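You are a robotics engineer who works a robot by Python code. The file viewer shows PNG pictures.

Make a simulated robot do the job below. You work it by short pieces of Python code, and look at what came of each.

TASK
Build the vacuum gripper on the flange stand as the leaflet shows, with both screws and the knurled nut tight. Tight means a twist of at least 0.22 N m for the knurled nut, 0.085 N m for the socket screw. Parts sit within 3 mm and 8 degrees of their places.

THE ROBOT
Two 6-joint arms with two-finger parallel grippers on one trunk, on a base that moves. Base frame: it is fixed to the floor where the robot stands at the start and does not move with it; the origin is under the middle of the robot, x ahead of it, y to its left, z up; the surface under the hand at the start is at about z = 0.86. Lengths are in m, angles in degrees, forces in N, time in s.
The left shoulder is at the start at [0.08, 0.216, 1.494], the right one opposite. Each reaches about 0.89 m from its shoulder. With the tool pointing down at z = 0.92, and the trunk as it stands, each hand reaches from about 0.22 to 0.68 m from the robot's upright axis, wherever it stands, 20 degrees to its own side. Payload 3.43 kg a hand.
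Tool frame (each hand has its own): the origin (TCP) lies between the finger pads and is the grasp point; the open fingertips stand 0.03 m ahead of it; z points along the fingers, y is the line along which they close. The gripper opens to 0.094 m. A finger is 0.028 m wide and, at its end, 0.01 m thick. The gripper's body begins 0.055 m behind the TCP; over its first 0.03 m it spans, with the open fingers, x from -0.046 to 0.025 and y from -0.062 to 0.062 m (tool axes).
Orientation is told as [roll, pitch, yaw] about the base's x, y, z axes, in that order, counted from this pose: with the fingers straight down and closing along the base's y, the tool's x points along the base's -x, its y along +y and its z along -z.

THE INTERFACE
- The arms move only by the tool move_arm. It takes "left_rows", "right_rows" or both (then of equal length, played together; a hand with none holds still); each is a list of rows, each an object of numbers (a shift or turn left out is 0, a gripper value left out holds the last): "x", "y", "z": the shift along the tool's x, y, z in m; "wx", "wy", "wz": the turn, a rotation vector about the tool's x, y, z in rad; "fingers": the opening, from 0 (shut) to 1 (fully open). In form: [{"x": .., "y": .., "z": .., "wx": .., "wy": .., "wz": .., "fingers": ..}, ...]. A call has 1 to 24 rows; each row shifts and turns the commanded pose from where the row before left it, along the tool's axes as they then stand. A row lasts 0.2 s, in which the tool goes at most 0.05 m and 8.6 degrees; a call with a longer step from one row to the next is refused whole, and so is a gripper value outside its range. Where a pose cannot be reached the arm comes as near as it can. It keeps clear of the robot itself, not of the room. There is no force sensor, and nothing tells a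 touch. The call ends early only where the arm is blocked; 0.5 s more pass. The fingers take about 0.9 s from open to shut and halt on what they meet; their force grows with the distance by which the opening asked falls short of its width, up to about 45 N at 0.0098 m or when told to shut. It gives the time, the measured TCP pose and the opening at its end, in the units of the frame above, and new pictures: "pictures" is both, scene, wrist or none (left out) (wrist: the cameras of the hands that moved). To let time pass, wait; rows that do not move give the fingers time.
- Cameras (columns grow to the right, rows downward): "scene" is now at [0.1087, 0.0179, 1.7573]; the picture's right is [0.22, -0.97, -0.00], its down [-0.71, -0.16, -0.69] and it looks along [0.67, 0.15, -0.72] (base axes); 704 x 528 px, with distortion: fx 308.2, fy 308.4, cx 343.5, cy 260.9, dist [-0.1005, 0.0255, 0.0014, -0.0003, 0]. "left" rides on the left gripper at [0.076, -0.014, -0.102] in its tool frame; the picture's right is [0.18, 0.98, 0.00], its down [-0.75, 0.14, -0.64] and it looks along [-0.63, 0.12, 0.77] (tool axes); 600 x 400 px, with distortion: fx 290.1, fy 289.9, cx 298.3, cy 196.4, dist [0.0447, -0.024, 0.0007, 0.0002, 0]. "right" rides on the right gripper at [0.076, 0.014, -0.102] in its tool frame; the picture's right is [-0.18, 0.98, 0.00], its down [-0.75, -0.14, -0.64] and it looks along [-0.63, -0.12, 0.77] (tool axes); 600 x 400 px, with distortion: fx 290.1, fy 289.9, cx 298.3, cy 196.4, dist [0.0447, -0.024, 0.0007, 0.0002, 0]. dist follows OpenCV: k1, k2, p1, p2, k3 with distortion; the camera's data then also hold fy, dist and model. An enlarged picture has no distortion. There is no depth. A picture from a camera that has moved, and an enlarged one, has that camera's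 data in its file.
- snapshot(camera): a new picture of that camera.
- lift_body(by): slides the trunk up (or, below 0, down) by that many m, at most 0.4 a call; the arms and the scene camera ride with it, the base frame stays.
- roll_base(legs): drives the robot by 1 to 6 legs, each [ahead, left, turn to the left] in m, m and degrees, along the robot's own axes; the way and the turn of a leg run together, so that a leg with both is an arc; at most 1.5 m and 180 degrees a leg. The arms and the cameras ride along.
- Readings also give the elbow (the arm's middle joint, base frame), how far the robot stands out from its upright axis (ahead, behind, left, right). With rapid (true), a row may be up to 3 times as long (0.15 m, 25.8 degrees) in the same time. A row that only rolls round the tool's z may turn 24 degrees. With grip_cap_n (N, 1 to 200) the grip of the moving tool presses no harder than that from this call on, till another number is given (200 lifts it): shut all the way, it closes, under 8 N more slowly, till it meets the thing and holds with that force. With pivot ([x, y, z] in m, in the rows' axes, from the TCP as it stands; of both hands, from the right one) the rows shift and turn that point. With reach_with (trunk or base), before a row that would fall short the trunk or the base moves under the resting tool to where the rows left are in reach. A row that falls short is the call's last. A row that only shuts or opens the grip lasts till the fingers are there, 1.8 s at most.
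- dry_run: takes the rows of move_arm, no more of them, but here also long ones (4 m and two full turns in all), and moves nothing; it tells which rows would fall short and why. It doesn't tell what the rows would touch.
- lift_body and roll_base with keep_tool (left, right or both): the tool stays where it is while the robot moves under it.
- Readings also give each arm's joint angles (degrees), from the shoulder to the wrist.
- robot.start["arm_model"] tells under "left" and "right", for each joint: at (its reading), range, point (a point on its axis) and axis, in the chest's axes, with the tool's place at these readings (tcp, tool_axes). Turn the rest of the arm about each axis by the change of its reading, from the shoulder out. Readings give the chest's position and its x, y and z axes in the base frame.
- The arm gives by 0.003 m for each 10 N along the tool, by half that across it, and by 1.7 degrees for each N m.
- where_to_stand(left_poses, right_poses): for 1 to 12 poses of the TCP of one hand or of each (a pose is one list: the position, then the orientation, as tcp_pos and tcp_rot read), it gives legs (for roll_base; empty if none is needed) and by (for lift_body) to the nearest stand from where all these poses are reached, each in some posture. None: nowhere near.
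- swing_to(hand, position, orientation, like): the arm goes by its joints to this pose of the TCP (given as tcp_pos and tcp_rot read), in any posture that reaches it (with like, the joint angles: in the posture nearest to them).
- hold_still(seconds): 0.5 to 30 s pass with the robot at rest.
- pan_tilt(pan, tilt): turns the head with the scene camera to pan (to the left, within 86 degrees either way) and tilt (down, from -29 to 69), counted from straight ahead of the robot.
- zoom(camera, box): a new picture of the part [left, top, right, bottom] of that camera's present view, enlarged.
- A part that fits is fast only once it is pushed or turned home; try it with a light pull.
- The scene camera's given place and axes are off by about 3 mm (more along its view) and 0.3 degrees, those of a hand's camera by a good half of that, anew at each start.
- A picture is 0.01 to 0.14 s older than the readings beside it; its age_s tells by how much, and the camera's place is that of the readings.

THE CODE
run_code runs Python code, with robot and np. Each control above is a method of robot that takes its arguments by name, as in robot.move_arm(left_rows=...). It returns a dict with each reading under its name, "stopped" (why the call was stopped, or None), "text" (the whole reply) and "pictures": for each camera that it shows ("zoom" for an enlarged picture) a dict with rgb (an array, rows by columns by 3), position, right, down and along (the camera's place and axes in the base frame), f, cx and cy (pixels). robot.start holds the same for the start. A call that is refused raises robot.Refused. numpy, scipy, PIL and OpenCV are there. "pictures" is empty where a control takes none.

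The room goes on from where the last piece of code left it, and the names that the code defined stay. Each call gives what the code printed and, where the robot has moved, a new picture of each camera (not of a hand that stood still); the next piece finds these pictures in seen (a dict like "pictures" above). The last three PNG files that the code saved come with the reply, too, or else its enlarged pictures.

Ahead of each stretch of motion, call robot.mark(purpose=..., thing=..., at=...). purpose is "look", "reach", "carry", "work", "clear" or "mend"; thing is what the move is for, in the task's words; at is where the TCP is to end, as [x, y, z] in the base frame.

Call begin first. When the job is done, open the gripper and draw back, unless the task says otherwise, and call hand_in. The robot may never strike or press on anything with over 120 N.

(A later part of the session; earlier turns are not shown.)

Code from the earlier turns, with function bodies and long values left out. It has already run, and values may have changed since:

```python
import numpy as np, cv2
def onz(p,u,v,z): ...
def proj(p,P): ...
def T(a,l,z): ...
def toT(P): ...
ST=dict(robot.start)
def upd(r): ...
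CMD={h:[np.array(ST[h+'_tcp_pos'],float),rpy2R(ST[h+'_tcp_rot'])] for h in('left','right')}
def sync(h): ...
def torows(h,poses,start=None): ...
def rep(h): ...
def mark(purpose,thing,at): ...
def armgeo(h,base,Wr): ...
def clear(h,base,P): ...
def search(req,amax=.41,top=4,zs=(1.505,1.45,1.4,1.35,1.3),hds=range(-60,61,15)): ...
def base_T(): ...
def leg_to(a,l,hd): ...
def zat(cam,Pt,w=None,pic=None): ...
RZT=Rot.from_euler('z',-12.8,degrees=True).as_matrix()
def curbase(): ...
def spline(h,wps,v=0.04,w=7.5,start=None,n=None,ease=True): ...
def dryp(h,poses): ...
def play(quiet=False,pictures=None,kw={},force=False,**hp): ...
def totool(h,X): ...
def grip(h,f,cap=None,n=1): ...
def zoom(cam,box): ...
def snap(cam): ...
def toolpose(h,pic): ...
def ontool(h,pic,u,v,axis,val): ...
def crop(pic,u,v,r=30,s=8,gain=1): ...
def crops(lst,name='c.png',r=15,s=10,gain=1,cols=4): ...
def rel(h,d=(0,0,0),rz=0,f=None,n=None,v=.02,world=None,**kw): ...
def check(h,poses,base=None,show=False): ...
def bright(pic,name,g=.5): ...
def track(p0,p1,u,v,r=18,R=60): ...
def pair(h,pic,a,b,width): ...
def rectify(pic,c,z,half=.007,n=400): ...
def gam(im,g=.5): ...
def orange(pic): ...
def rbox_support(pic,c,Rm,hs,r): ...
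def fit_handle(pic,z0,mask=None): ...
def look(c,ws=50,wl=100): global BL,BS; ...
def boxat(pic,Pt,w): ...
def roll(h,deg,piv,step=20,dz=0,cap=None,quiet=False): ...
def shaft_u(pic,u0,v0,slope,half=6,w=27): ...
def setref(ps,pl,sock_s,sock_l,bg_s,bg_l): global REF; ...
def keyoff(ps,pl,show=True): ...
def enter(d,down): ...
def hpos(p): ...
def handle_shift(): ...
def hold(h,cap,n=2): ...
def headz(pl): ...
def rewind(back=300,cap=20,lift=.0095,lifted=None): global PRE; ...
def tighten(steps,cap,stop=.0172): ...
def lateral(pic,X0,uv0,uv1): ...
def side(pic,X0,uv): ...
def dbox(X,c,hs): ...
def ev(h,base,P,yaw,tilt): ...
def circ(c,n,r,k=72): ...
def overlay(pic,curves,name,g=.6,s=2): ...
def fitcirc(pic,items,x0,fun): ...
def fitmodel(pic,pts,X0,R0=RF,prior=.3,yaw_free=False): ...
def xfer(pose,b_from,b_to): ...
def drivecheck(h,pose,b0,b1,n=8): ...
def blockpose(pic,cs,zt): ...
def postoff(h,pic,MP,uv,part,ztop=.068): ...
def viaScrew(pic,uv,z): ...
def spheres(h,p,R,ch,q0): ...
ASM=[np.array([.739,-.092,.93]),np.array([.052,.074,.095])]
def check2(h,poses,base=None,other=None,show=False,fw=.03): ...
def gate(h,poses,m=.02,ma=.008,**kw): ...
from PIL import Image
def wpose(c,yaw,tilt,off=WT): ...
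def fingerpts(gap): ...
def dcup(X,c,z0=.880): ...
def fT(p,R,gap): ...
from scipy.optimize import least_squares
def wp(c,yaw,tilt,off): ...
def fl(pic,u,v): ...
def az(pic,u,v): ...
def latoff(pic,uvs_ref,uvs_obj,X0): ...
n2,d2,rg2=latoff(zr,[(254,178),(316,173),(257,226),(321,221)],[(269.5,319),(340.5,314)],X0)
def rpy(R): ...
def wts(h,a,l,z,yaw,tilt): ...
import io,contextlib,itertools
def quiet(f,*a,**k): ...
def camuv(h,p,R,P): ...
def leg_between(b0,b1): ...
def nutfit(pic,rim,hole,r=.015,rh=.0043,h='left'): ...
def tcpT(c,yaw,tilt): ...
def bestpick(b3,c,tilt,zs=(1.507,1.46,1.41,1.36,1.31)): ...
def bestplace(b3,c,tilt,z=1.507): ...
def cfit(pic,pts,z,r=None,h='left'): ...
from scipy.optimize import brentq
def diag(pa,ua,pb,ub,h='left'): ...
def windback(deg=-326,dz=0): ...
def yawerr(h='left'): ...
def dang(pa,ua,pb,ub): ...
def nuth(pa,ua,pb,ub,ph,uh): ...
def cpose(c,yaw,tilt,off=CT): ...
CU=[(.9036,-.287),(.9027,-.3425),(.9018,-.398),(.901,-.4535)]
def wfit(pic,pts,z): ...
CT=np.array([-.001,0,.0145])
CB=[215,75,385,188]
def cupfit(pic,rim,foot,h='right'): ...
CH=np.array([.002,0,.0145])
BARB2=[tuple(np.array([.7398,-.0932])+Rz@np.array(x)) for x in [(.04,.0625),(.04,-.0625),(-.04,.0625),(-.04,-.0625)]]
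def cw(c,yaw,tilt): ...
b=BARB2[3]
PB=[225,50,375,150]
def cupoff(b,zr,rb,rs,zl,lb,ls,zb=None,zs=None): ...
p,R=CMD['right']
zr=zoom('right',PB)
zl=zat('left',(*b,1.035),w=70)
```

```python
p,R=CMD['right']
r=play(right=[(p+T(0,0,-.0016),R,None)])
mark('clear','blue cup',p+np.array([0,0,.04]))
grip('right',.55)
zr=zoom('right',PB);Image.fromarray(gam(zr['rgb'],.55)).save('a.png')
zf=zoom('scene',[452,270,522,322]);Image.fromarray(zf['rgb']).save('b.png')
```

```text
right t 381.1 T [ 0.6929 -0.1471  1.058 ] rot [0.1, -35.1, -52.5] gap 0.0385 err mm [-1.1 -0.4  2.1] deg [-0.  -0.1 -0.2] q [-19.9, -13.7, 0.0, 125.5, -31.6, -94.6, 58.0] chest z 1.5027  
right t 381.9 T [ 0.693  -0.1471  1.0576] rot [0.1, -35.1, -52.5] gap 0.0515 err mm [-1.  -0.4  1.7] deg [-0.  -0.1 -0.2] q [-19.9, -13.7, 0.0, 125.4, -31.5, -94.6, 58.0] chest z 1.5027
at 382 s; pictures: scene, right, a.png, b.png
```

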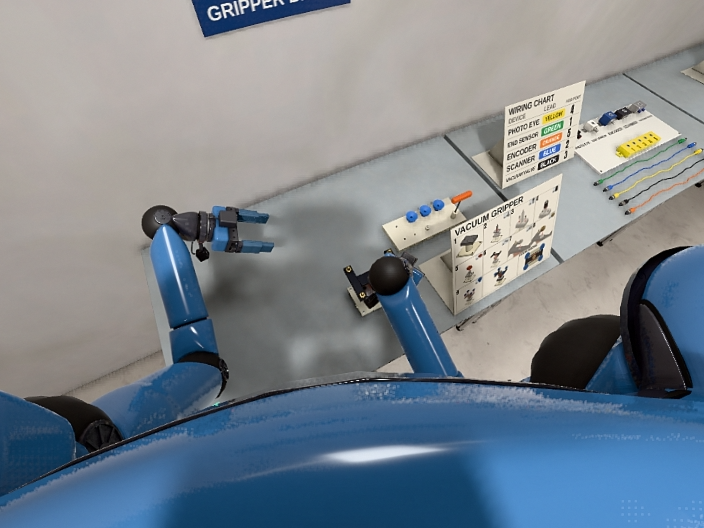

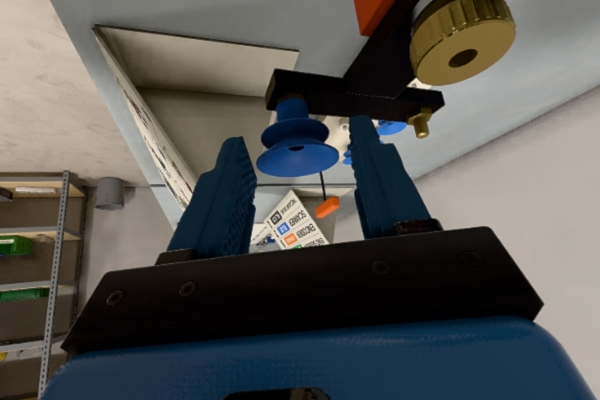

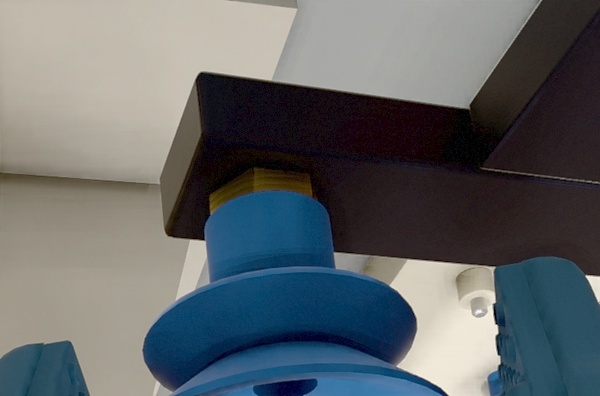

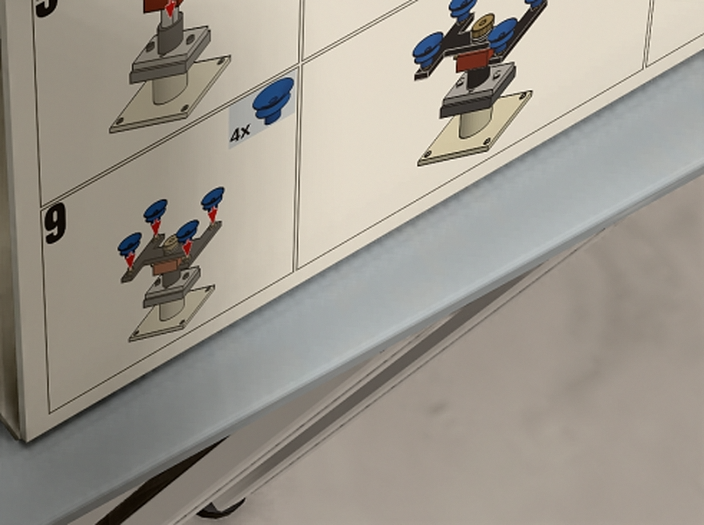

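```python
c2=(.9034,-.3439)
for y in(-85,-80,-75): print(y,np.round(ev('right',curbase(),toT(cpose((*c2,.911),y,35,CT)[0]),y,35),3))
pc,Rc=cpose((*c2,.911),-78,35,CT)
p,R=CMD['right']
ps=spline('right',[dict(p=p+np.array([0,0,.032]),R=R),cw((.79,-.215,1.085),-72,35),cw((.88,-.30,1.04),-78,35),dict(p=pc+np.array([0,0,.035]),R=Rc)],v=.04)
gate('right',ps)
for x in ps: print(np.round(toT(x[0]+x[1]@CH),3),end=' ')
CUPON=[BARB2[3]]
def fclear(ps,gap,cups_on,cups_tray):
    o=[]
    for (p0,R0,_),(p1,R1,_) in zip([(*CMD['right'],None)]+ps[:-1],ps):
        for s_ in(.33,.66,1):
            X=fT(p0+(p1-p0)*s_,R1,gap)
            o.append(min([dcup(X,c,1.0135).min() for c in cups_on]+[dcup(X,c,.880).min() for c in cups_tray]+[9]))
    return np.round(o,3)
print(fclear(ps,.0515,CUPON,CU[1:]))
```

```text
-85 [ 0.077 57.172  0.679  0.101]
-80 [ 0.068 57.161  0.671  0.095]
-75 [ 0.062 56.124  0.664  0.09 ]
right 11 leaf 0.063@4 asm 0.074@8 key 0.104 arm 0.197@3 low 0.976 j6 101@2 err 0.0000 j1 -19..0 j4max 129 j7 52..68
[ 0.697 -0.153  1.07 ] [ 0.708 -0.16   1.08 ] [ 0.744 -0.183  1.083] [ 0.783 -0.21   1.085] [ 0.814 -0.234  1.082] [ 0.843 -0.261  1.07 ] [ 0.868 -0.286  1.053] [ 0.884 -0.306  1.033] [ 0.895 -0.322  1.004] [ 0.902 -0.336  0.966] [ 0.903 -0.341  0.944] [0.006 0.006 0.01  0.012 0.014 0.018 0.019 0.023 0.031 0.041 0.053 0.066
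 0.074 0.084 0.094 0.103 0.112 0.122 0.129 0.137 0.132 0.124 0.115 0.107
 0.097 0.087 0.076 0.064 0.051 0.038 0.031 0.024 0.017]
at 382 s; pictures: none, as the robot has not moved
```

```python
mark('reach','blue cup',pc)
r=play(right=ps,kw=dict(grip_cap_n=20))
zr=zat('right',(*c2,.90),w=170);Image.fromarray(gam(zr['rgb'],.7)).save('a.png')
zl=zat('left',(*BARB2[3],1.03),w=70);Image.fromarray(gam(zl['rgb'][::-1,::-1],.7)).save('b.png')
print(np.round(proj(zr,T(*c2,.911))),np.round(proj(zr,T(*c2,.88))))
```

```text
right t 384.6 T [ 0.9007 -0.335   0.9592] rot [-0.1, -35.2, -65.0] gap 0.0515 err mm [-0.8 -0.   1.9] deg [-0.2 -0.   0.1] q [0.3, 30.0, 0.0, 52.1, -32.5, -65.4, 67.2] chest z 1.5027  
[309. 260.] [288.  85.]
at 385 s; pictures: scene, right, a.png, b.png
```

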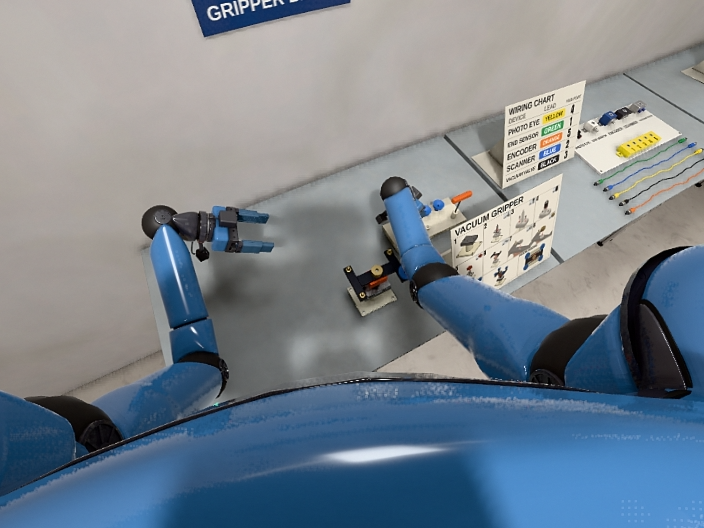

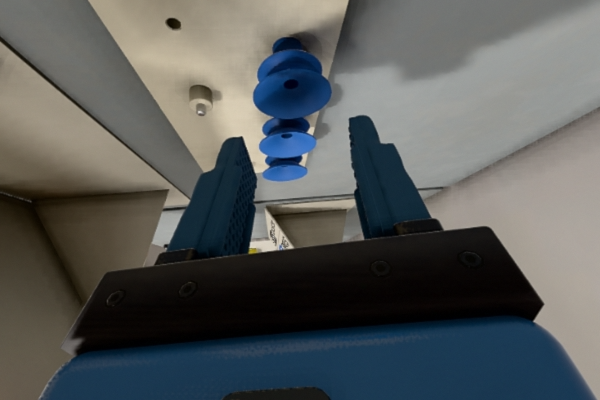

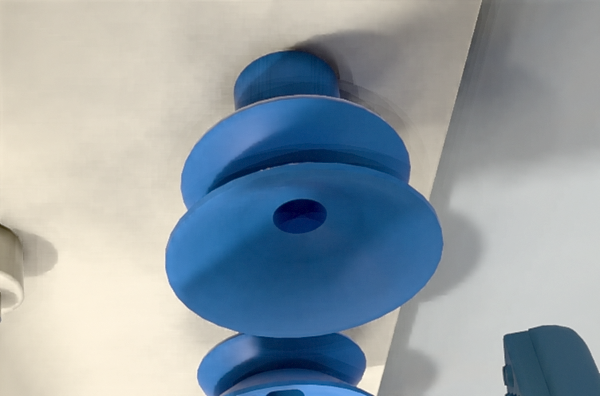

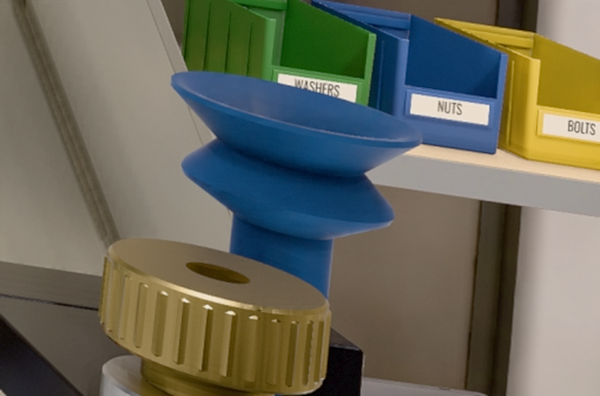

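```python
x,res=wfit(zr,[(165,260),(443,244),(305,337),(197,312),(410,299),(250,333),(360,327),(176,228),(433,211)],.911);print(x,res)
p,R=toolpose('right',zr);d=R.T@(T(x[0],x[1],.911)-p);print('in tool',d)
pc=cpose((x[0]+.0005,x[1]-.0004,.911),-78,35,CT)[0]
print(toT(pc),toT(CMD['right'][0]))
ps=spline('right',[dict(p=pc+np.array([0,0,.018]),R=Rc),dict(p=pc,R=Rc)],v=.016)
gate('right',ps);print(fclear(ps,.0515,[],CU[2:]))
r=play(right=ps)
zr=zoom('right',CB);Image.fromarray(gam(zr['rgb'],.65)).save('a.png')
```

```text
[ 0.903  -0.3448  0.0204] [ 0.12 -0.18  0.17 -0.42 -0.05 -0.32  0.51  0.31 -0.13]
in tool [0.0198 0.0005 0.0467]
[ 0.9016 -0.3363  0.9223] [ 0.9015 -0.335   0.9573]
right 4 leaf 0.066@3 asm 0.056@3 key 0.097 arm 0.273@0 low 0.941 j6 63@0 err 0.0000 j1 1..1 j4max 48 j7 69..74
[0.033 0.031 0.029 0.026 0.023 0.02  0.017 0.016 0.015 0.014 0.014 0.015]
right t 385.7 T [ 0.9031 -0.337   0.9235] rot [0.0, -35.2, -64.9] gap 0.0515 err mm [ 1.5 -0.8  1.2] deg [-0.2 -0.1  0.3] q [0.4, 33.9, 0.0, 38.5, -35.4, -57.2, 73.2] chest z 1.5027
at 386 s; pictures: scene, right, a.png
```

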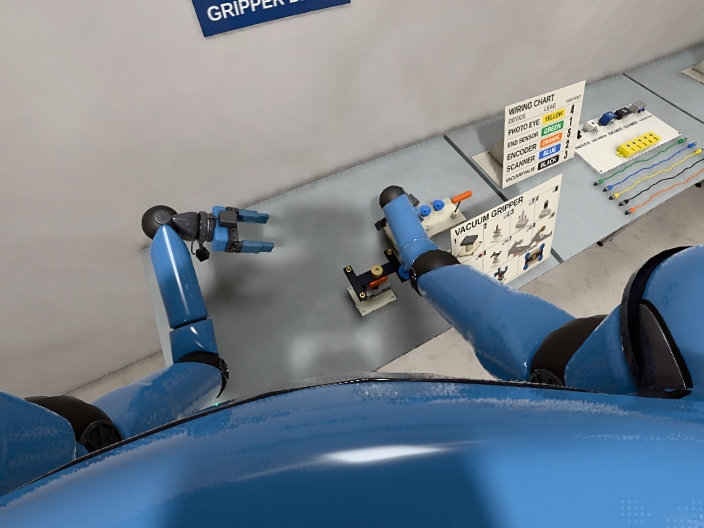

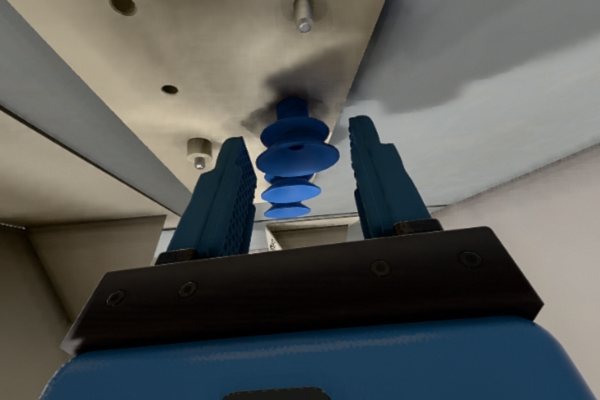

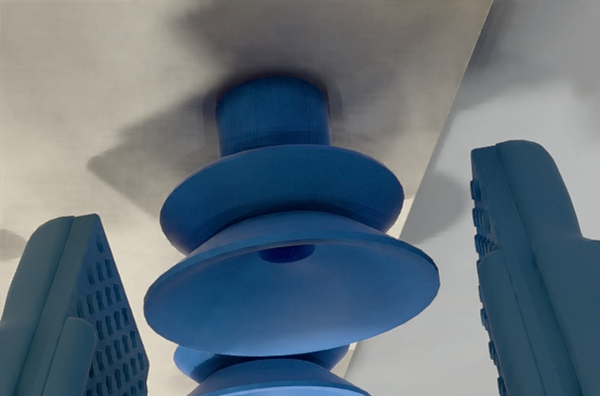

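```python
print(ASM)
ASM0=ASM
ASM=(np.array([.7398,-.0932,.953]),np.array([.062,.085,.093]))
grip('right',0,cap=20)
zr0=zoom('right',CB)
CH=np.array([.0008,0,.0158]);b=BARB2[2]
p,R=CMD['right']
lift=spline('right',[dict(p=p+np.array([0,0,.007]),R=R),dict(p=p+np.array([0,0,.02]),R=R)],n=2,ease=False)
ps=lift+spline('right',[dict(p=p+np.array([0,0,.05]),R=R),cw((.875,-.285,1.04),-77,35),cw((.795,-.15,1.088),-66,35),cw((b[0]+.012,b[1]-.014,1.076),-56,35),cw((*b,1.060),-55,35)],v=.04,start=lift[-1][:2])
gate('right',ps)
for x in ps: print(np.round(toT(x[0]+x[1]@CH),3),end=' ')
print(fclear(ps,.039,CUPON,CU[2:]).min())
print(robot.dry_run(right_rows=torows('right',ps))['text'][:300])
Image.fromarray(gam(zr0['rgb'],.65)).save('a.png')
```

```text
[array([ 0.739, -0.092,  0.93 ]), array([0.052, 0.074, 0.095])]
right t 387.4 T [ 0.9013 -0.3366  0.9226] rot [-0.1, -35.1, -64.9] gap 0.0379 err mm [-0.3 -0.3  0.3] deg [-0.1  0.   0.2] q [0.4, 33.8, 0.0, 38.5, -35.3, -57.3, 73.1] chest z 1.5027  
right 15 leaf 0.066@0 asm 0.037@0 key 0.097 arm 0.142@12 low 0.951 j6 106@13 err 0.0000 j1 -44..1 j4max 127 j7 54..72
[ 0.903 -0.344  0.919] [ 0.903 -0.344  0.929] [ 0.903 -0.344  0.952] [ 0.9   -0.336  0.987] [ 0.888 -0.312  1.018] [ 0.874 -0.284  1.041] [ 0.86  -0.256  1.057] [ 0.842 -0.224  1.071] [ 0.822 -0.192  1.082] [ 0.801 -0.159  1.088] [ 0.78  -0.128  1.088] [ 0.756 -0.096  1.085] [ 0.732 -0.066  1.081] [ 0.711 -0.04   1.074] [ 0.702 -0.029  1.06 ] 0.012
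every row is in reach
at 387 s; pictures: scene, right, a.png
```

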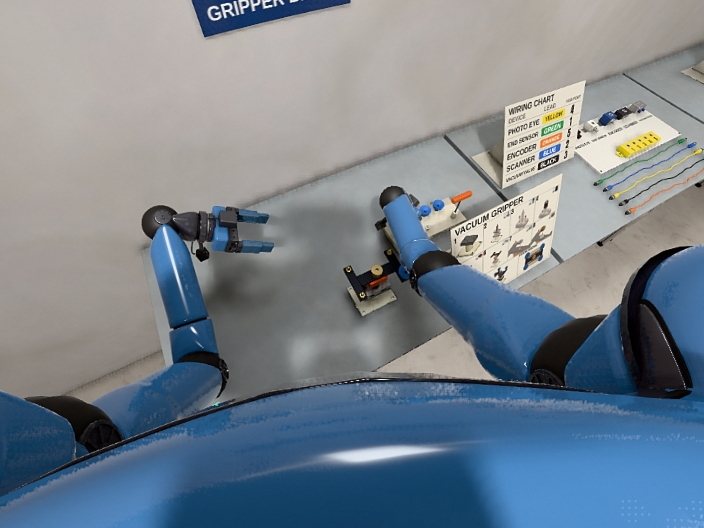

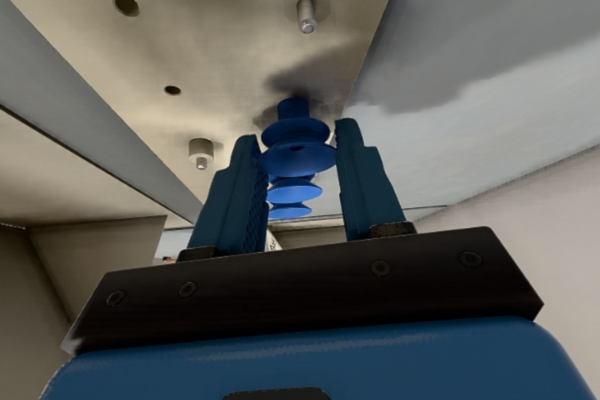

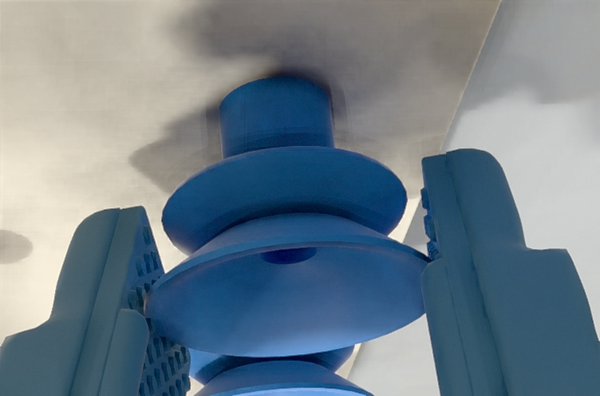

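```python
mark('carry','blue cup',cpose((*b,1.044),-55,35,CH)[0])
r=play(right=ps)
zr=zoom('right',PB);Image.fromarray(gam(zr['rgb'],.65)).save('a.png')
zl=zat('left',(*b,1.035),w=80);Image.fromarray(gam(zl['rgb'][::-1,::-1],.7)).save('b.png')
```

```text
right t 390.8 T [ 0.697  -0.0219  1.076 ] rot [0.0, -34.8, -42.4] gap 0.0379 err mm [-0.2  0.6  2.6] deg [ 0.1  0.1 -0.2] q [-44.9, -10.8, 0.0, 126.4, -35.8, -105.6, 67.4] chest z 1.5027
at 391 s; pictures: scene, right, a.png, b.png
```

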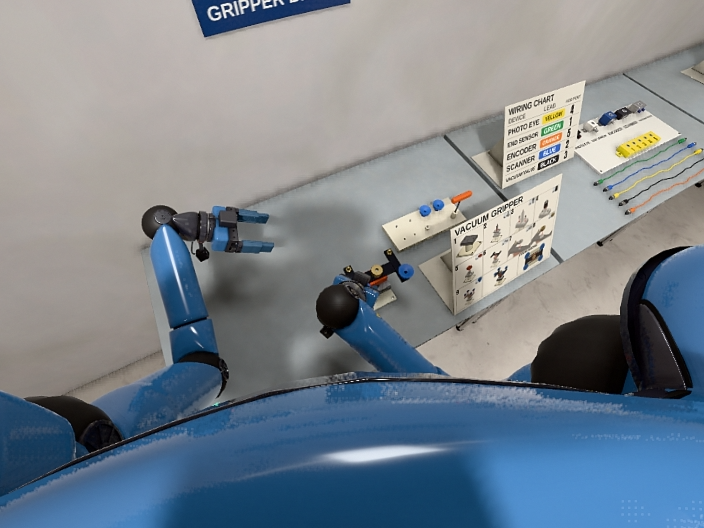

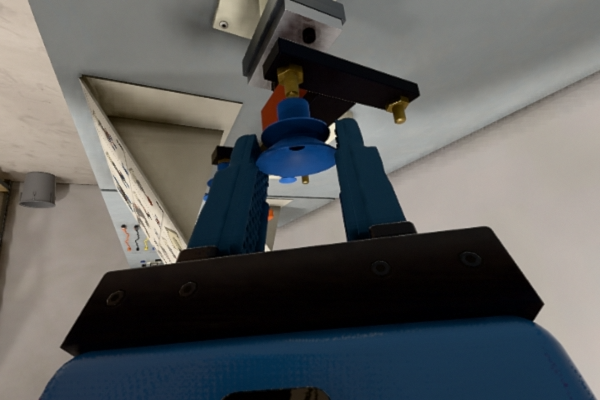

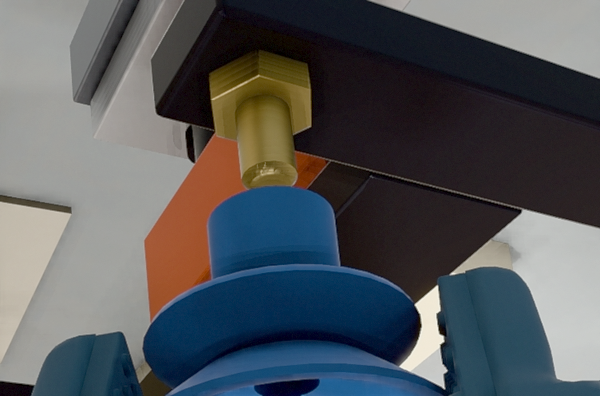

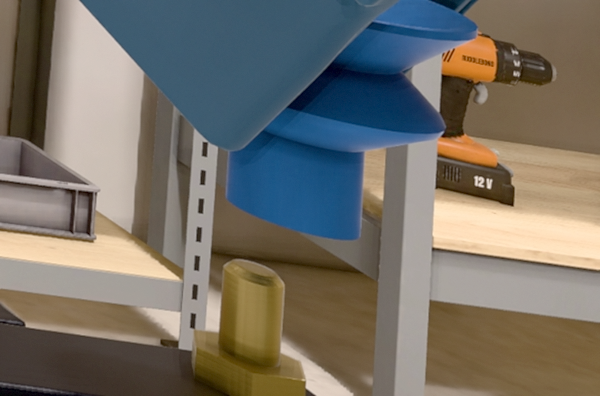

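```python
off=cupoff(b,zr,[(241,175),(297,170)],[(208,226),(335,217)],zl,[(223,272),(285,288)],[(226,196),(360,232)],(254,271),(293,213))
print('lean of stem',latoff(zr,[(208,226),(335,217)],[(211,276),(340,264)],b)[1],latoff(zl,[fl(zl,226,196),fl(zl,360,232)],[fl(zl,229,153),fl(zl,364,160)],b)[1])
```

```text
left n [ 0.8  -0.61] d -0.0040 right n [0.88 0.48] d -0.0004 stem - barb [-0.0024  0.0035]
widths: barb -0.0074 0.0074 stem -0.0160 0.0164
barb tip 1.0242
stem bottom 1.0331
lean of stem -0.00018354964023903415 8.857282157268519e-06
at 391 s; pictures: none, as the robot has not moved
```

```python
rel('right',world=(.0024,-.0033,-.006),n=2)
zr=zoom('right',PB);Image.fromarray(gam(zr['rgb'],.65)).save('a.png')
zl=zat('left',(*b,1.035),w=80);Image.fromarray(gam(zl['rgb'][::-1,::-1],.7)).save('b.png')
```

```text
right t 391.6 T [ 0.6984 -0.0263  1.0693] rot [0.0, -34.8, -42.4] gap 0.0379 err mm [-1.2 -0.5  1.9] deg [ 0.1  0.1 -0.2] q [-43.9, -11.1, 0.0, 125.4, -35.3, -104.1, 67.4] chest z 1.5027
at 392 s; pictures: scene, right, a.png, b.png
```

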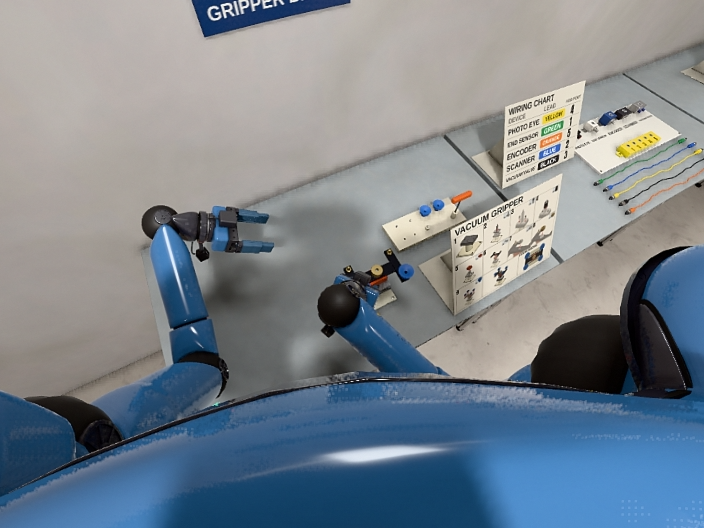

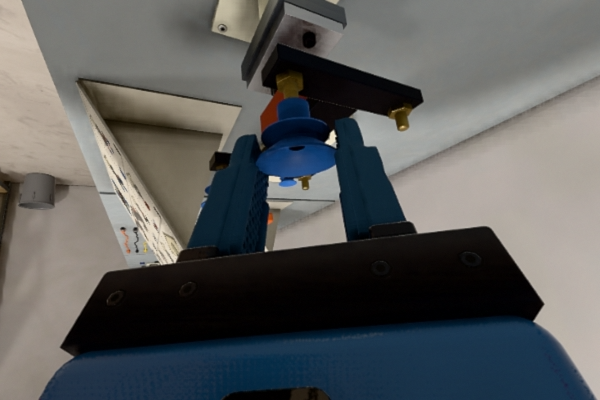

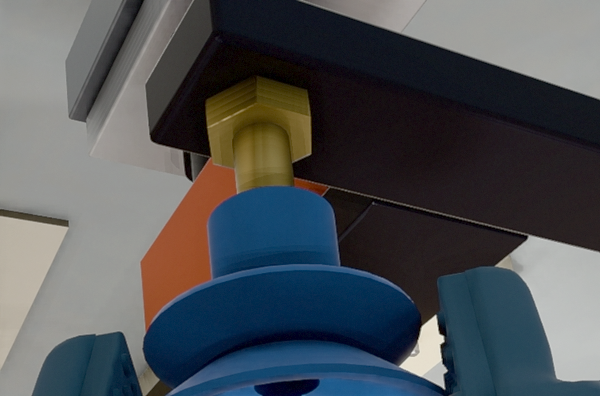

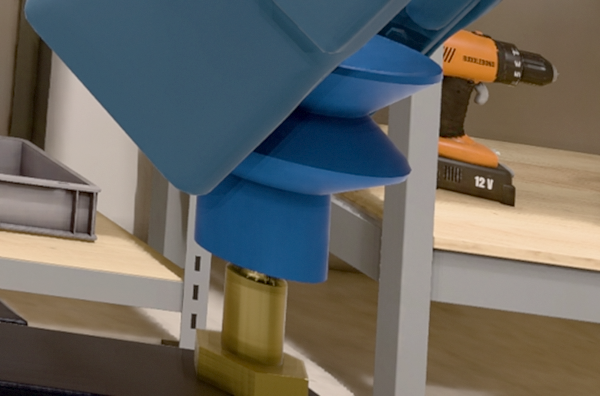

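```python
off=cupoff(b,zr,[(237,190),(294,185)],[(208,226),(335,217)],zl,[(226,272),(288,288)],[(195,238),(327,275)],(257,271),(261,256))
assert np.linalg.norm(off)<.001
mark('work','blue cup',cpose((*b,1.044),-55,35,CH)[0])
p,R=CMD['right']
r=play(right=[(p+T(-off[0]*.8,-off[1]*.8,-d),R,None) for d in (.0025,.005,.0075)])
zr=zoom('right',PB);Image.fromarray(gam(zr['rgb'],.65)).save('a.png')
zl=zat('left',(*b,1.035),w=80);Image.fromarray(gam(zl['rgb'][::-1,::-1],.7)).save('b.png')
```

```text
left n [ 0.8  -0.61] d -0.0002 right n [0.88 0.48] d 0.0003 stem - barb [0.0001 0.0004]
widths: barb -0.0074 0.0072 stem -0.0159 0.0158
barb tip 1.0242
stem bottom 1.0262
right t 392.5 T [ 0.6991 -0.0251  1.0606] rot [-0.1, -34.8, -42.4] gap 0.0379 err mm [-0.4  1.   0.7] deg [ 0.1  0.2 -0.3] q [-43.8, -11.5, 0.0, 124.4, -35.1, -102.9, 68.2] chest z 1.5027
at 393 s; pictures: scene, right, a.png, b.png
```

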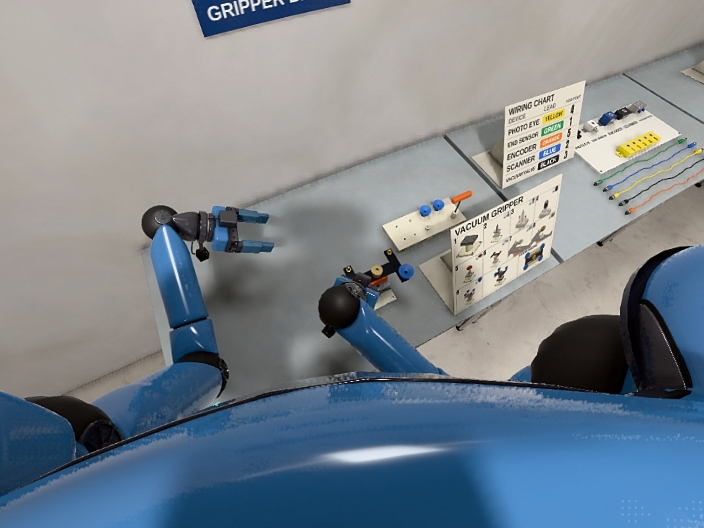

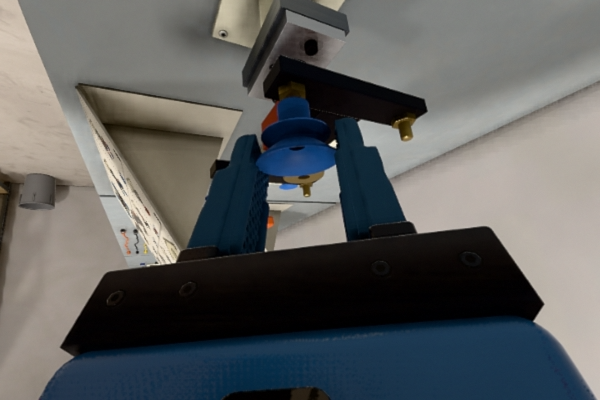

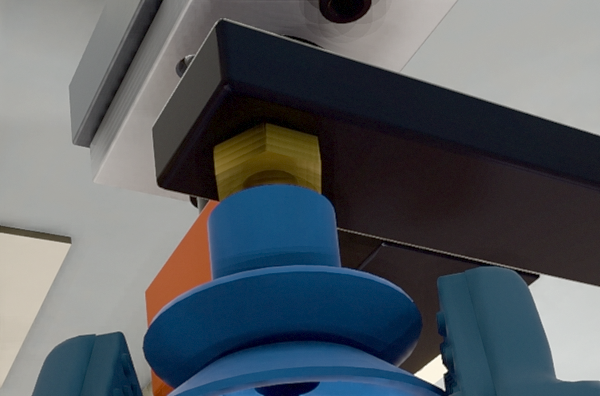

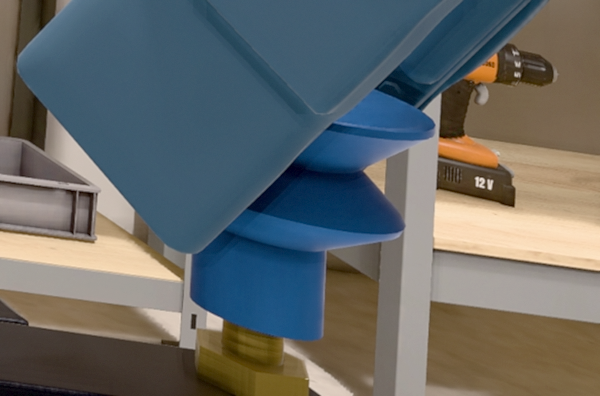

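```python
p,R=CMD['right']
r=play(right=[(p+T(0,0,-d),R,None) for d in (.003,.006,.008)])
zr=zoom('right',PB);Image.fromarray(gam(zr['rgb'],.65)).save('a.png')
zl=zat('left',(*b,1.025),w=80);Image.fromarray(gam(zl['rgb'][::-1,::-1],.7)).save('b.png')
```

```text
right t 393.4 T [ 0.6996 -0.0255  1.0571] rot [0.1, -35.1, -42.3] gap 0.0381 err mm [0.1 0.6 5.2] deg [-0.  -0.1 -0. ] q [-43.9, -11.7, 0.0, 123.5, -35.2, -101.8, 68.9] chest z 1.5026
at 393 s; pictures: scene, right, a.png, b.png
```

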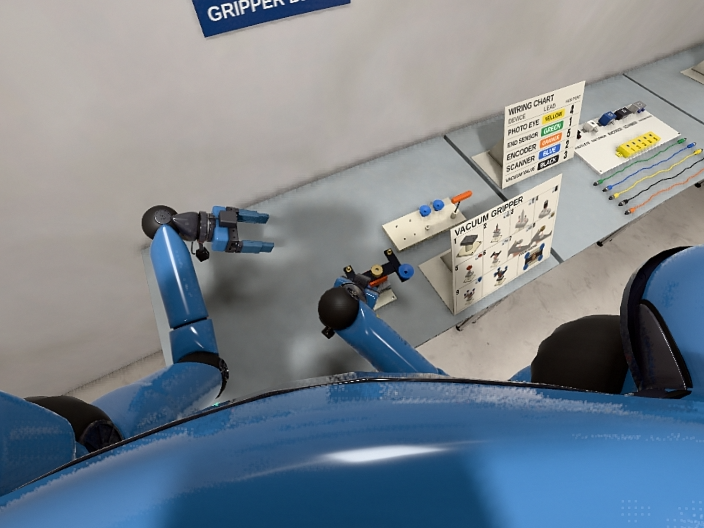

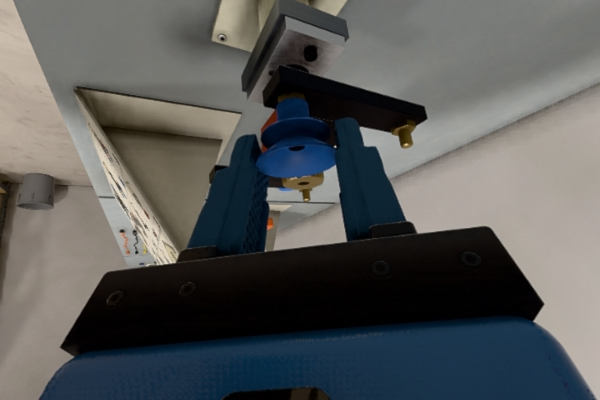

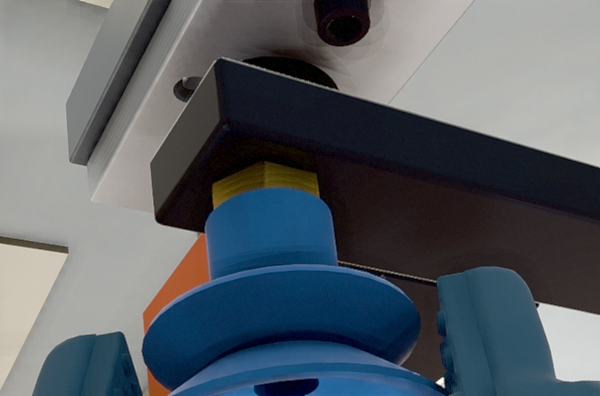

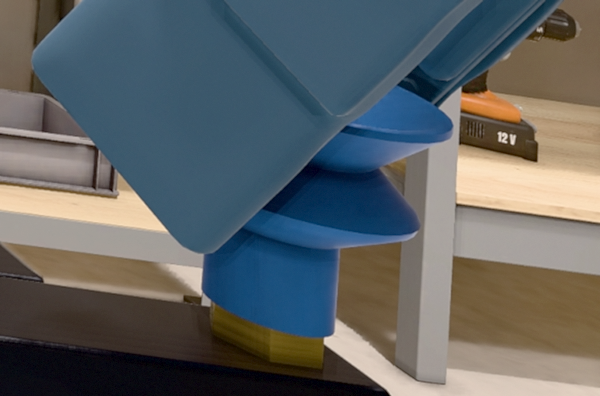

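```python
C34=[(.9025,-.3995),(.9016,-.455)]
res=[]
for b3 in itertools.product((.36,.375,.39),(.19,.205),(0,4,8,12)):
    B_=(*b3,1.503)
    eo=ev('left',B_,(.92,.14,1.135),-103,60)
    if eo is None or eo[2]>.66: continue
    out=[]
    for c,bi in ((C34[0],0),(C34[1],1)):
        best=None
        for tilt in (35,40,45,50):
            okp=[]
            for y in range(-95,-44,5):
                es=[ev('right',B_,toT(cpose((*BARB2[bi],z),y,tilt,CT)[0]),y,tilt) for z in(1.042,1.075)]
                if all(e is not None for e in es) and max(e[1] for e in es)<111: okp.append(y)
            if not okp: continue
            for y in range(-115,-74,5):
                es=[ev('right',B_,toT(cpose((*c,z),y,tilt,CT)[0]),y,tilt) for z in(.911,.96)]
                if any(e is None for e in es) or max(e[2] for e in es)>.673: continue
                cl=min(e[0] for e in es)
                if best is None or cl>best[0]: best=(float(round(cl,3)),tilt,y,okp)
        out.append(best)
    if all(out): res.append((out[1][0],b3,out))
for x in sorted(res,reverse=True)[:14]: print(x)
```

```text
(0.064, (0.39, 0.205, 12), [(0.102, 50, -100, [-70]), (0.064, 45, -95, [-95, -90, -85])])
(0.057, (0.39, 0.205, 8), [(0.098, 50, -100, [-70, -65]), (0.057, 50, -90, [-95, -90, -85, -80])])
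(0.056, (0.39, 0.19, 8), [(0.092, 50, -100, [-65]), (0.056, 35, -100, [-90, -85, -80, -75])])
(0.055, (0.375, 0.205, 12), [(0.101, 50, -100, [-70]), (0.055, 45, -90, [-95, -90, -85, -80, -75])])
(0.055, (0.375, 0.19, 12), [(0.095, 50, -100, [-70, -65]), (0.055, 50, -90, [-95, -90, -85, -80])])
(0.049, (0.39, 0.205, 4), [(0.089, 50, -95, [-70, -65, -60]), (0.049, 45, -90, [-95, -90, -85, -80, -75])])
(0.049, (0.39, 0.19, 4), [(0.089, 50, -100, [-65, -60]), (0.049, 50, -90, [-95, -90, -85, -80, -75])])
(0.048, (0.375, 0.205, 8), [(0.091, 50, -95, [-70, -65, -60]), (0.048, 50, -85, [-95, -90, -85, -80, -75])])
(0.046, (0.375, 0.19, 8), [(0.086, 50, -95, [-70, -65, -60]), (0.046, 45, -90, [-95, -90, -85, -80, -75, -70])])
(0.046, (0.36, 0.19, 12), [(0.089, 50, -95, [-70, -65, -60]), (0.046, 40, -90, [-90, -85, -80, -75, -70])])
(0.045, (0.36, 0.205, 12), [(0.093, 50, -95, [-75, -70, -65]), (0.045, 45, -85, [-95, -90, -85, -80, -75, -70])])
(0.043, (0.39, 0.19, 0), [(0.081, 50, -95, [-65, -60, -55]), (0.043, 45, -90, [-90, -85, -80, -75, -70, -65])])
(0.04, (0.375, 0.19, 4), [(0.083, 50, -95, [-70, -65, -60, -55]), (0.04, 35, -90, [-85, -80, -75, -70, -65, -60])])
(0.038, (0.39, 0.205, 0), [(0.08, 50, -90, [-70, -65, -60, -55]), (0.038, 45, -85, [-95, -90, -85, -80, -75, -70, -65])])
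at 393 s; pictures: none, as the robot has not moved
```

```python
p,R=CMD['right']
mark('clear','blue cup',cpose((.84,-.21,1.085),-78,35,CH)[0])
r=play(right=[(p+T(0,0,.003),R,.55),(p+T(0,0,.003),R,.55),(p+T(0,0,.003),R,.55)])
CUPON=[BARB2[3],BARB2[2]]
p,R=CMD['right']
ps=spline('right',[dict(p=p+np.array([0,0,.031]),R=R),cw((.77,-.11,1.092),-66,35),cw((.85,-.22,1.08),-80,35)],v=.04)
gate('right',ps);print(fclear(ps,.0515,CUPON,[]))
b0=curbase();SB2=(b0[0],b0[1],6,b0[3])
for hd in (-19,-10,-2,6):
    B_=(b0[0],b0[1],hd,b0[3]);check2('right',[ps[-1]],base=B_);check2('left',[(*CMD['left'],None)],base=B_,other=ps[-1][:2])
print(ST['right_finger_gap'])
```

```text
right t 394.3 T [ 0.6978 -0.0251  1.0568] rot [0.2, -35.1, -42.4] gap 0.0518 err mm [-1.8  1.   1.9] deg [ 0.1 -0.2 -0.1] q [-44.0, -11.9, 0.0, 123.7, -35.2, -101.7, 68.9] chest z 1.5034  
right 8 leaf 0.100@7 asm 0.072@0 key 0.282 arm 0.135@4 low 1.079 j6 108@1 err 0.0000 j1 -44..-13 j4max 127 j7 59..66
[0.006 0.006 0.008 0.012 0.017 0.022 0.028 0.037 0.049 0.046 0.043 0.043
 0.044 0.047 0.052 0.057 0.065 0.074 0.081 0.089 0.098 0.101 0.106 0.11 ]
right 1 leaf 0.100@0 asm 0.074@0 key 0.282 arm 0.178@0 low 1.107 j6 100@0 err 0.0000 j1 -12..-12 j4max 97 j7 63..63
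left 1 leaf 0.485@0 asm 0.248@0 key 0.644 arm 0.241@0 low 1.095 j6 105@0 err 0.0000 j1 12..12 j4max 96 j7 -75..-75
right 1 leaf 0.100@0 asm 0.074@0 key 0.282 arm 0.178@0 low 1.096 j6 101@0 err 0.0000 j1 -2..-2 j4max 104 j7 61..61
left 1 leaf 0.485@0 asm 0.248@0 key 0.644 arm 0.241@0 low 1.095 j6 102@0 err 0.0000 j1 1..1 j4max 88 j7 -76..-76
right 1 leaf 0.100@0 asm 0.074@0 key 0.282 arm 0.178@0 low 1.089 j6 102@0 err 0.0000 j1 8..8 j4max 110 j7 58..58
left 1 leaf 0.485@0 asm 0.248@0 key 0.644 arm 0.241@0 low 1.095 j6 100@0 err 0.0000 j1 -8..-8 j4max 81 j7 -78..-78
right 1 leaf 0.100@0 asm 0.074@0 key 0.282 arm 0.178@0 low 1.084 j6 101@0 err 0.0000 j1 19..19 j4max 115 j7 56..56
left 1 leaf 0.485@0 asm 0.248@0 key 0.644 arm 0.241@0 low 1.095 j6 98@0 err 0.0000 j1 -17..-17 j4max 72 j7 -81..-81
0.0518
at 394 s; pictures: scene, right
```

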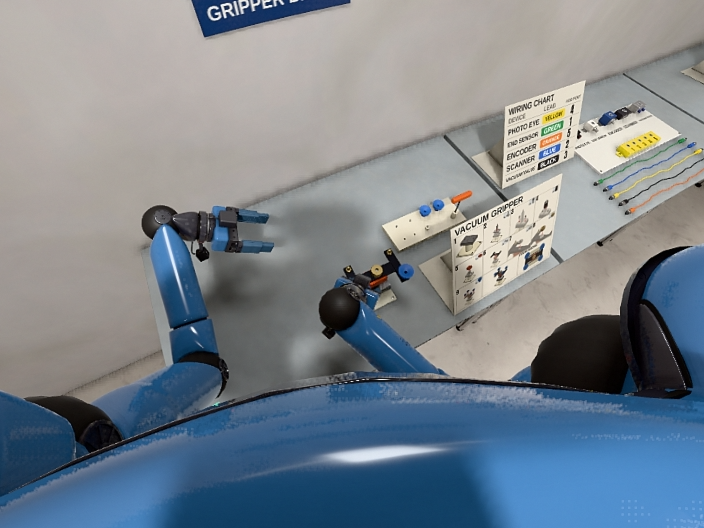

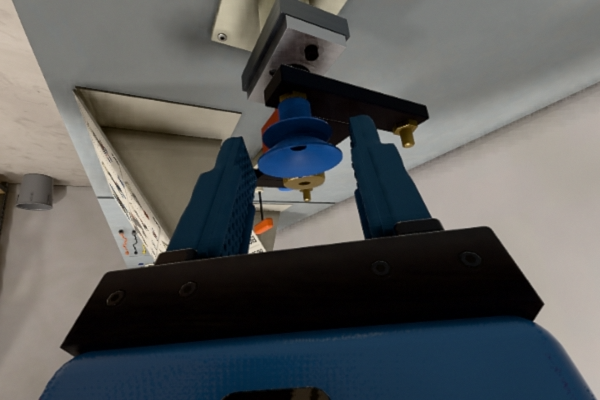

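```python
r=play(right=ps)
pc,Rc=cpose((*C34[0],.911),-98,35,CT)
mark('reach','blue cup',pc)
r=upd(robot.roll_base(legs=[[0,0,float(6-curbase()[2])]],keep_tool='both'))
print(r['stopped'],curbase());sync('left');sync('right');rep('left');rep('right')
zs=zat('scene',(.90,-.40,.90),w=110);Image.fromarray(zs['rgb']).save('a.png')
print([np.round(proj(zs,T(*c,.911))) for c in C34])
```

```text
right t 396.5 T [ 0.8451 -0.2111  1.0938] rot [0.1, -35.0, -67.3] gap 0.0518 err mm [-3.4  0.6  0.4] deg [ 0.  -0.1 -0. ] q [-12.4, 16.5, 0.0, 97.4, -33.8, -100.0, 62.5] chest z 1.5035  
None (np.float64(0.3811919073732287), np.float64(0.18966069638478036), np.float64(5.729161378243205), np.float64(1.5035))
left t 400.6 T [0.9178 0.138  1.1348] rot [-0.5, -60.0, -89.9] gap 0.0752 err mm [0. 0. 0.] deg [0. 0. 0.] q [-16.7, 29.5, 0.0, 72.8, 60.9, -98.1, -80.1] chest z 1.5035  
right t 400.6 T [ 0.8431 -0.2136  1.094 ] rot [0.4, -35.0, -67.4] gap 0.0518 err mm [0. 0. 0.] deg [0. 0. 0.] q [19.2, 2.4, 0.0, 116.0, -32.3, -100.7, 55.4] chest z 1.5035  
[array([352., 250.]), array([455., 248.])]
at 401 s; pictures: scene, right, a.png
```

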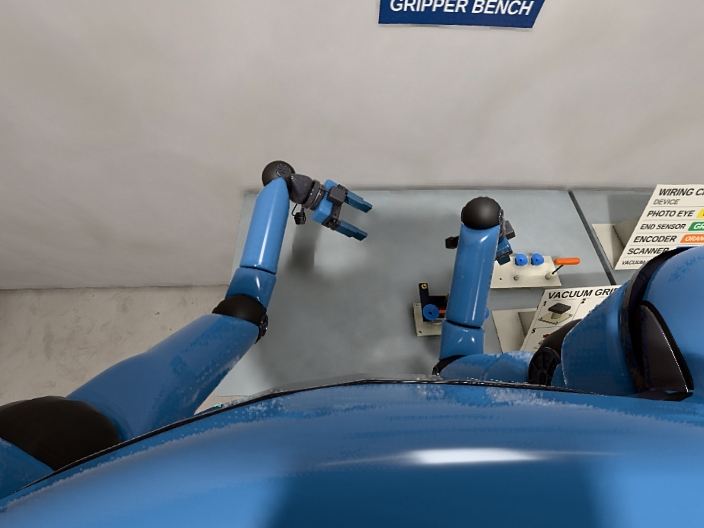

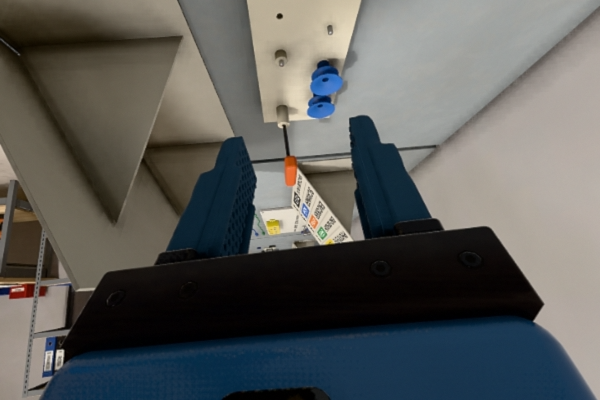

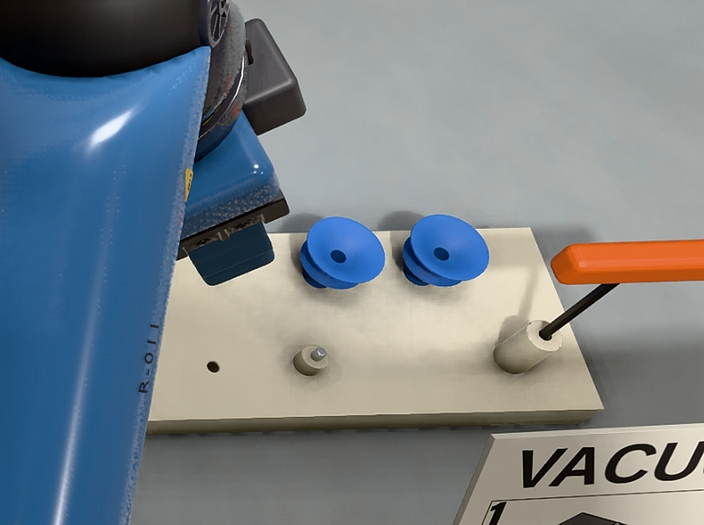

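```python
KEYB=(np.array([.85,-.485,.986]),np.array([.012,.038,.01]))
def kclear(ps,gap): return round(min(dbox(fT(p,R,gap),*KEYB).min() for p,R,_ in ps),3)
ps=spline('right',[cw((.89,-.335,1.02),-94,35),dict(p=pc+np.array([0,0,.035]),R=Rc)],v=.04)
gate('right',ps);print(fclear(ps,.0518,CUPON,C34).min(),kclear(ps,.0518))
r=play(right=ps)
zr=zat('right',(*C34[0],.90),w=170);Image.fromarray(gam(zr['rgb'],.7)).save('a.png')
```

```text
right 7 leaf 0.067@6 asm 0.058@6 key 0.067 arm 0.198@0 low 0.976 j6 99@0 err 0.0000 j1 22..36 j4max 111 j7 56..75
0.017 0.047
right t 402.4 T [ 0.9035 -0.3898  0.9554] rot [0.0, -35.1, -85.4] gap 0.0518 err mm [-0.3  0.7 -1.9] deg [-0.1 -0.  -0.2] q [36.1, 26.5, 0.0, 57.2, -34.0, -72.2, 75.1] chest z 1.5035
at 402 s; pictures: scene, right, a.png
```

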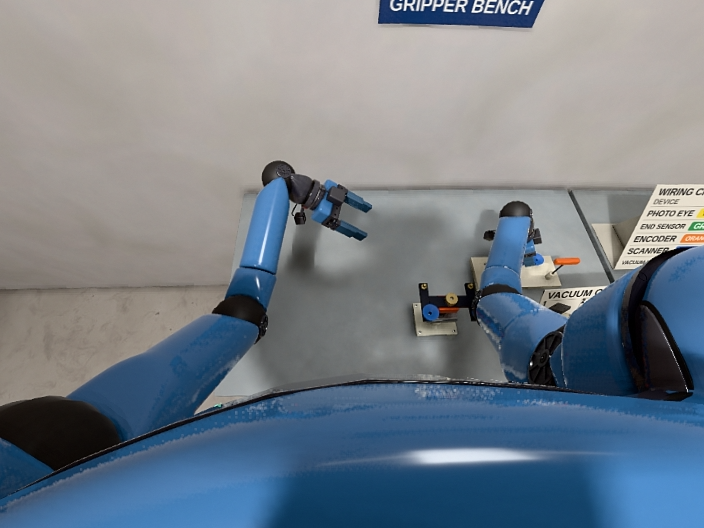

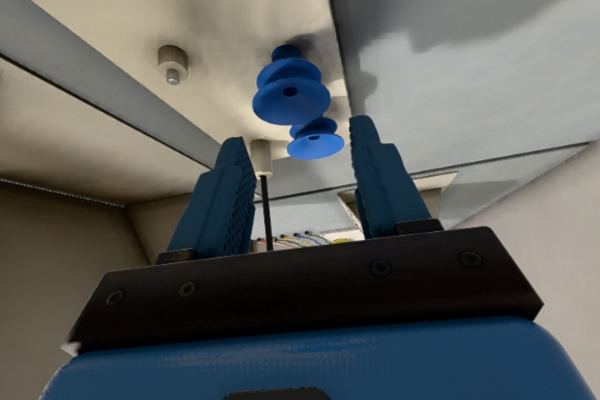

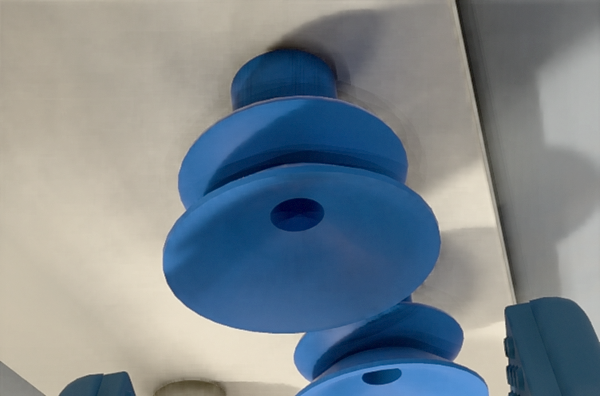

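```python
def cuptool(pic,pts,r=.0204):
    z=brentq(lambda z:least_squares(lambda x:np.linalg.norm(np.array([toT(onz(pic,u,v,z))[:2] for u,v in pts])-x[:2],axis=1)-x[2],[.9,-.4,.02]).x[2]-r,.89,.93)
    x,res=wfit(pic,pts,z);p,R=toolpose('right',pic);print(x,z,res);return R.T@(T(x[0],x[1],z)-p)
pts=[(163,262),(441,241),(301,333),(196,312),(408,295),(248,330),(357,322),(173,229),(431,209)]
d=cuptool(zr,pts);print(d)
x,res=wfit(zr,pts,.911);p,R=toolpose('right',zr);d2=R.T@(T(x[0],x[1],.911)-p);print(x,d2,toT(p))
p,R=CMD['right']
mv=R@((d+d2)/2-CT);print(RZT@mv)
```

```text
Traceback (most recent call last):
  File "code252", line 5, in <module>
    d=cuptool(zr,pts);print(d)
  File "code252", line 2, in cuptool
    z=brentq(lambda z:least_squares(lambda x:np.linalg.norm(np.array([toT(onz(pic,u,v,z))[:2] for u,v in pts])-x[:2],axis=1)-x[2],[.9,-.4,.02]).x[2]-r,.89,.93)
ValueError: f(a) and f(b) must have different signs
at 402 s; pictures: none, as the robot has not moved
```

```python
def cuptool(pic,pts,r=.0204):
    def rad(z):
        X=np.array([toT(onz(pic,u,v,z))[:2] for u,v in pts])
        return least_squares(lambda x:np.linalg.norm(X-x[:2],axis=1)-x[2],[*X.mean(0),.02]).x[2]
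    z=brentq(lambda z:rad(z)-r,.89,.93)
    x,res=wfit(pic,pts,z);p,R=toolpose('right',pic);print(x,z,res);return R.T@(T(x[0],x[1],z)-p)
d=cuptool(zr,pts);print(d)
x,res=wfit(zr,pts,.911);p,R=toolpose('right',zr);d2=R.T@(T(x[0],x[1],.911)-p);print(x,d2,toT(p))
p,R=CMD['right']
mv=R@((d+d2)/2-CT);print(RZT@mv)
```

```text
[ 0.9018 -0.4     0.0204] 0.9107742797093524 [-0.08 -0.13  0.18 -0.14 -0.11 -0.14  0.19  0.18  0.04]
[ 0.0171 -0.0004  0.0439]
[ 0.9019 -0.3997  0.0203] [ 0.0173 -0.0003  0.0435] [ 0.9037 -0.389   0.9566]
[-0.0006 -0.0018 -0.0344]
at 402 s; pictures: none, as the robot has not moved
```

```python
pc=p+mv+np.array([0,0,.003])
ps=spline('right',[dict(p=pc+np.array([0,0,.016]),R=R),dict(p=pc,R=R)],v=.016)
gate('right',ps);print(fclear(ps,.0518,[],C34[1:]).min(),kclear(ps,.0518))
r=play(right=ps)
zr=zoom('right',CB);Image.fromarray(gam(zr['rgb'],.65)).save('a.png')
```

```text
right 3 leaf 0.064@2 asm 0.046@2 key 0.057 arm 0.257@0 low 0.945 j6 70@0 err 0.0000 j1 36..36 j4max 54 j7 76..79
0.019 0.051
right t 403.4 T [ 0.9036 -0.392   0.9237] rot [0.1, -35.1, -85.4] gap 0.0518 err mm [ 0.5  0.2 -2.2] deg [-0.1 -0.1 -0.1] q [36.3, 29.2, 0.0, 46.8, -35.7, -65.7, 79.7] chest z 1.5029
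at 403 s; pictures: scene, right, a.png
```

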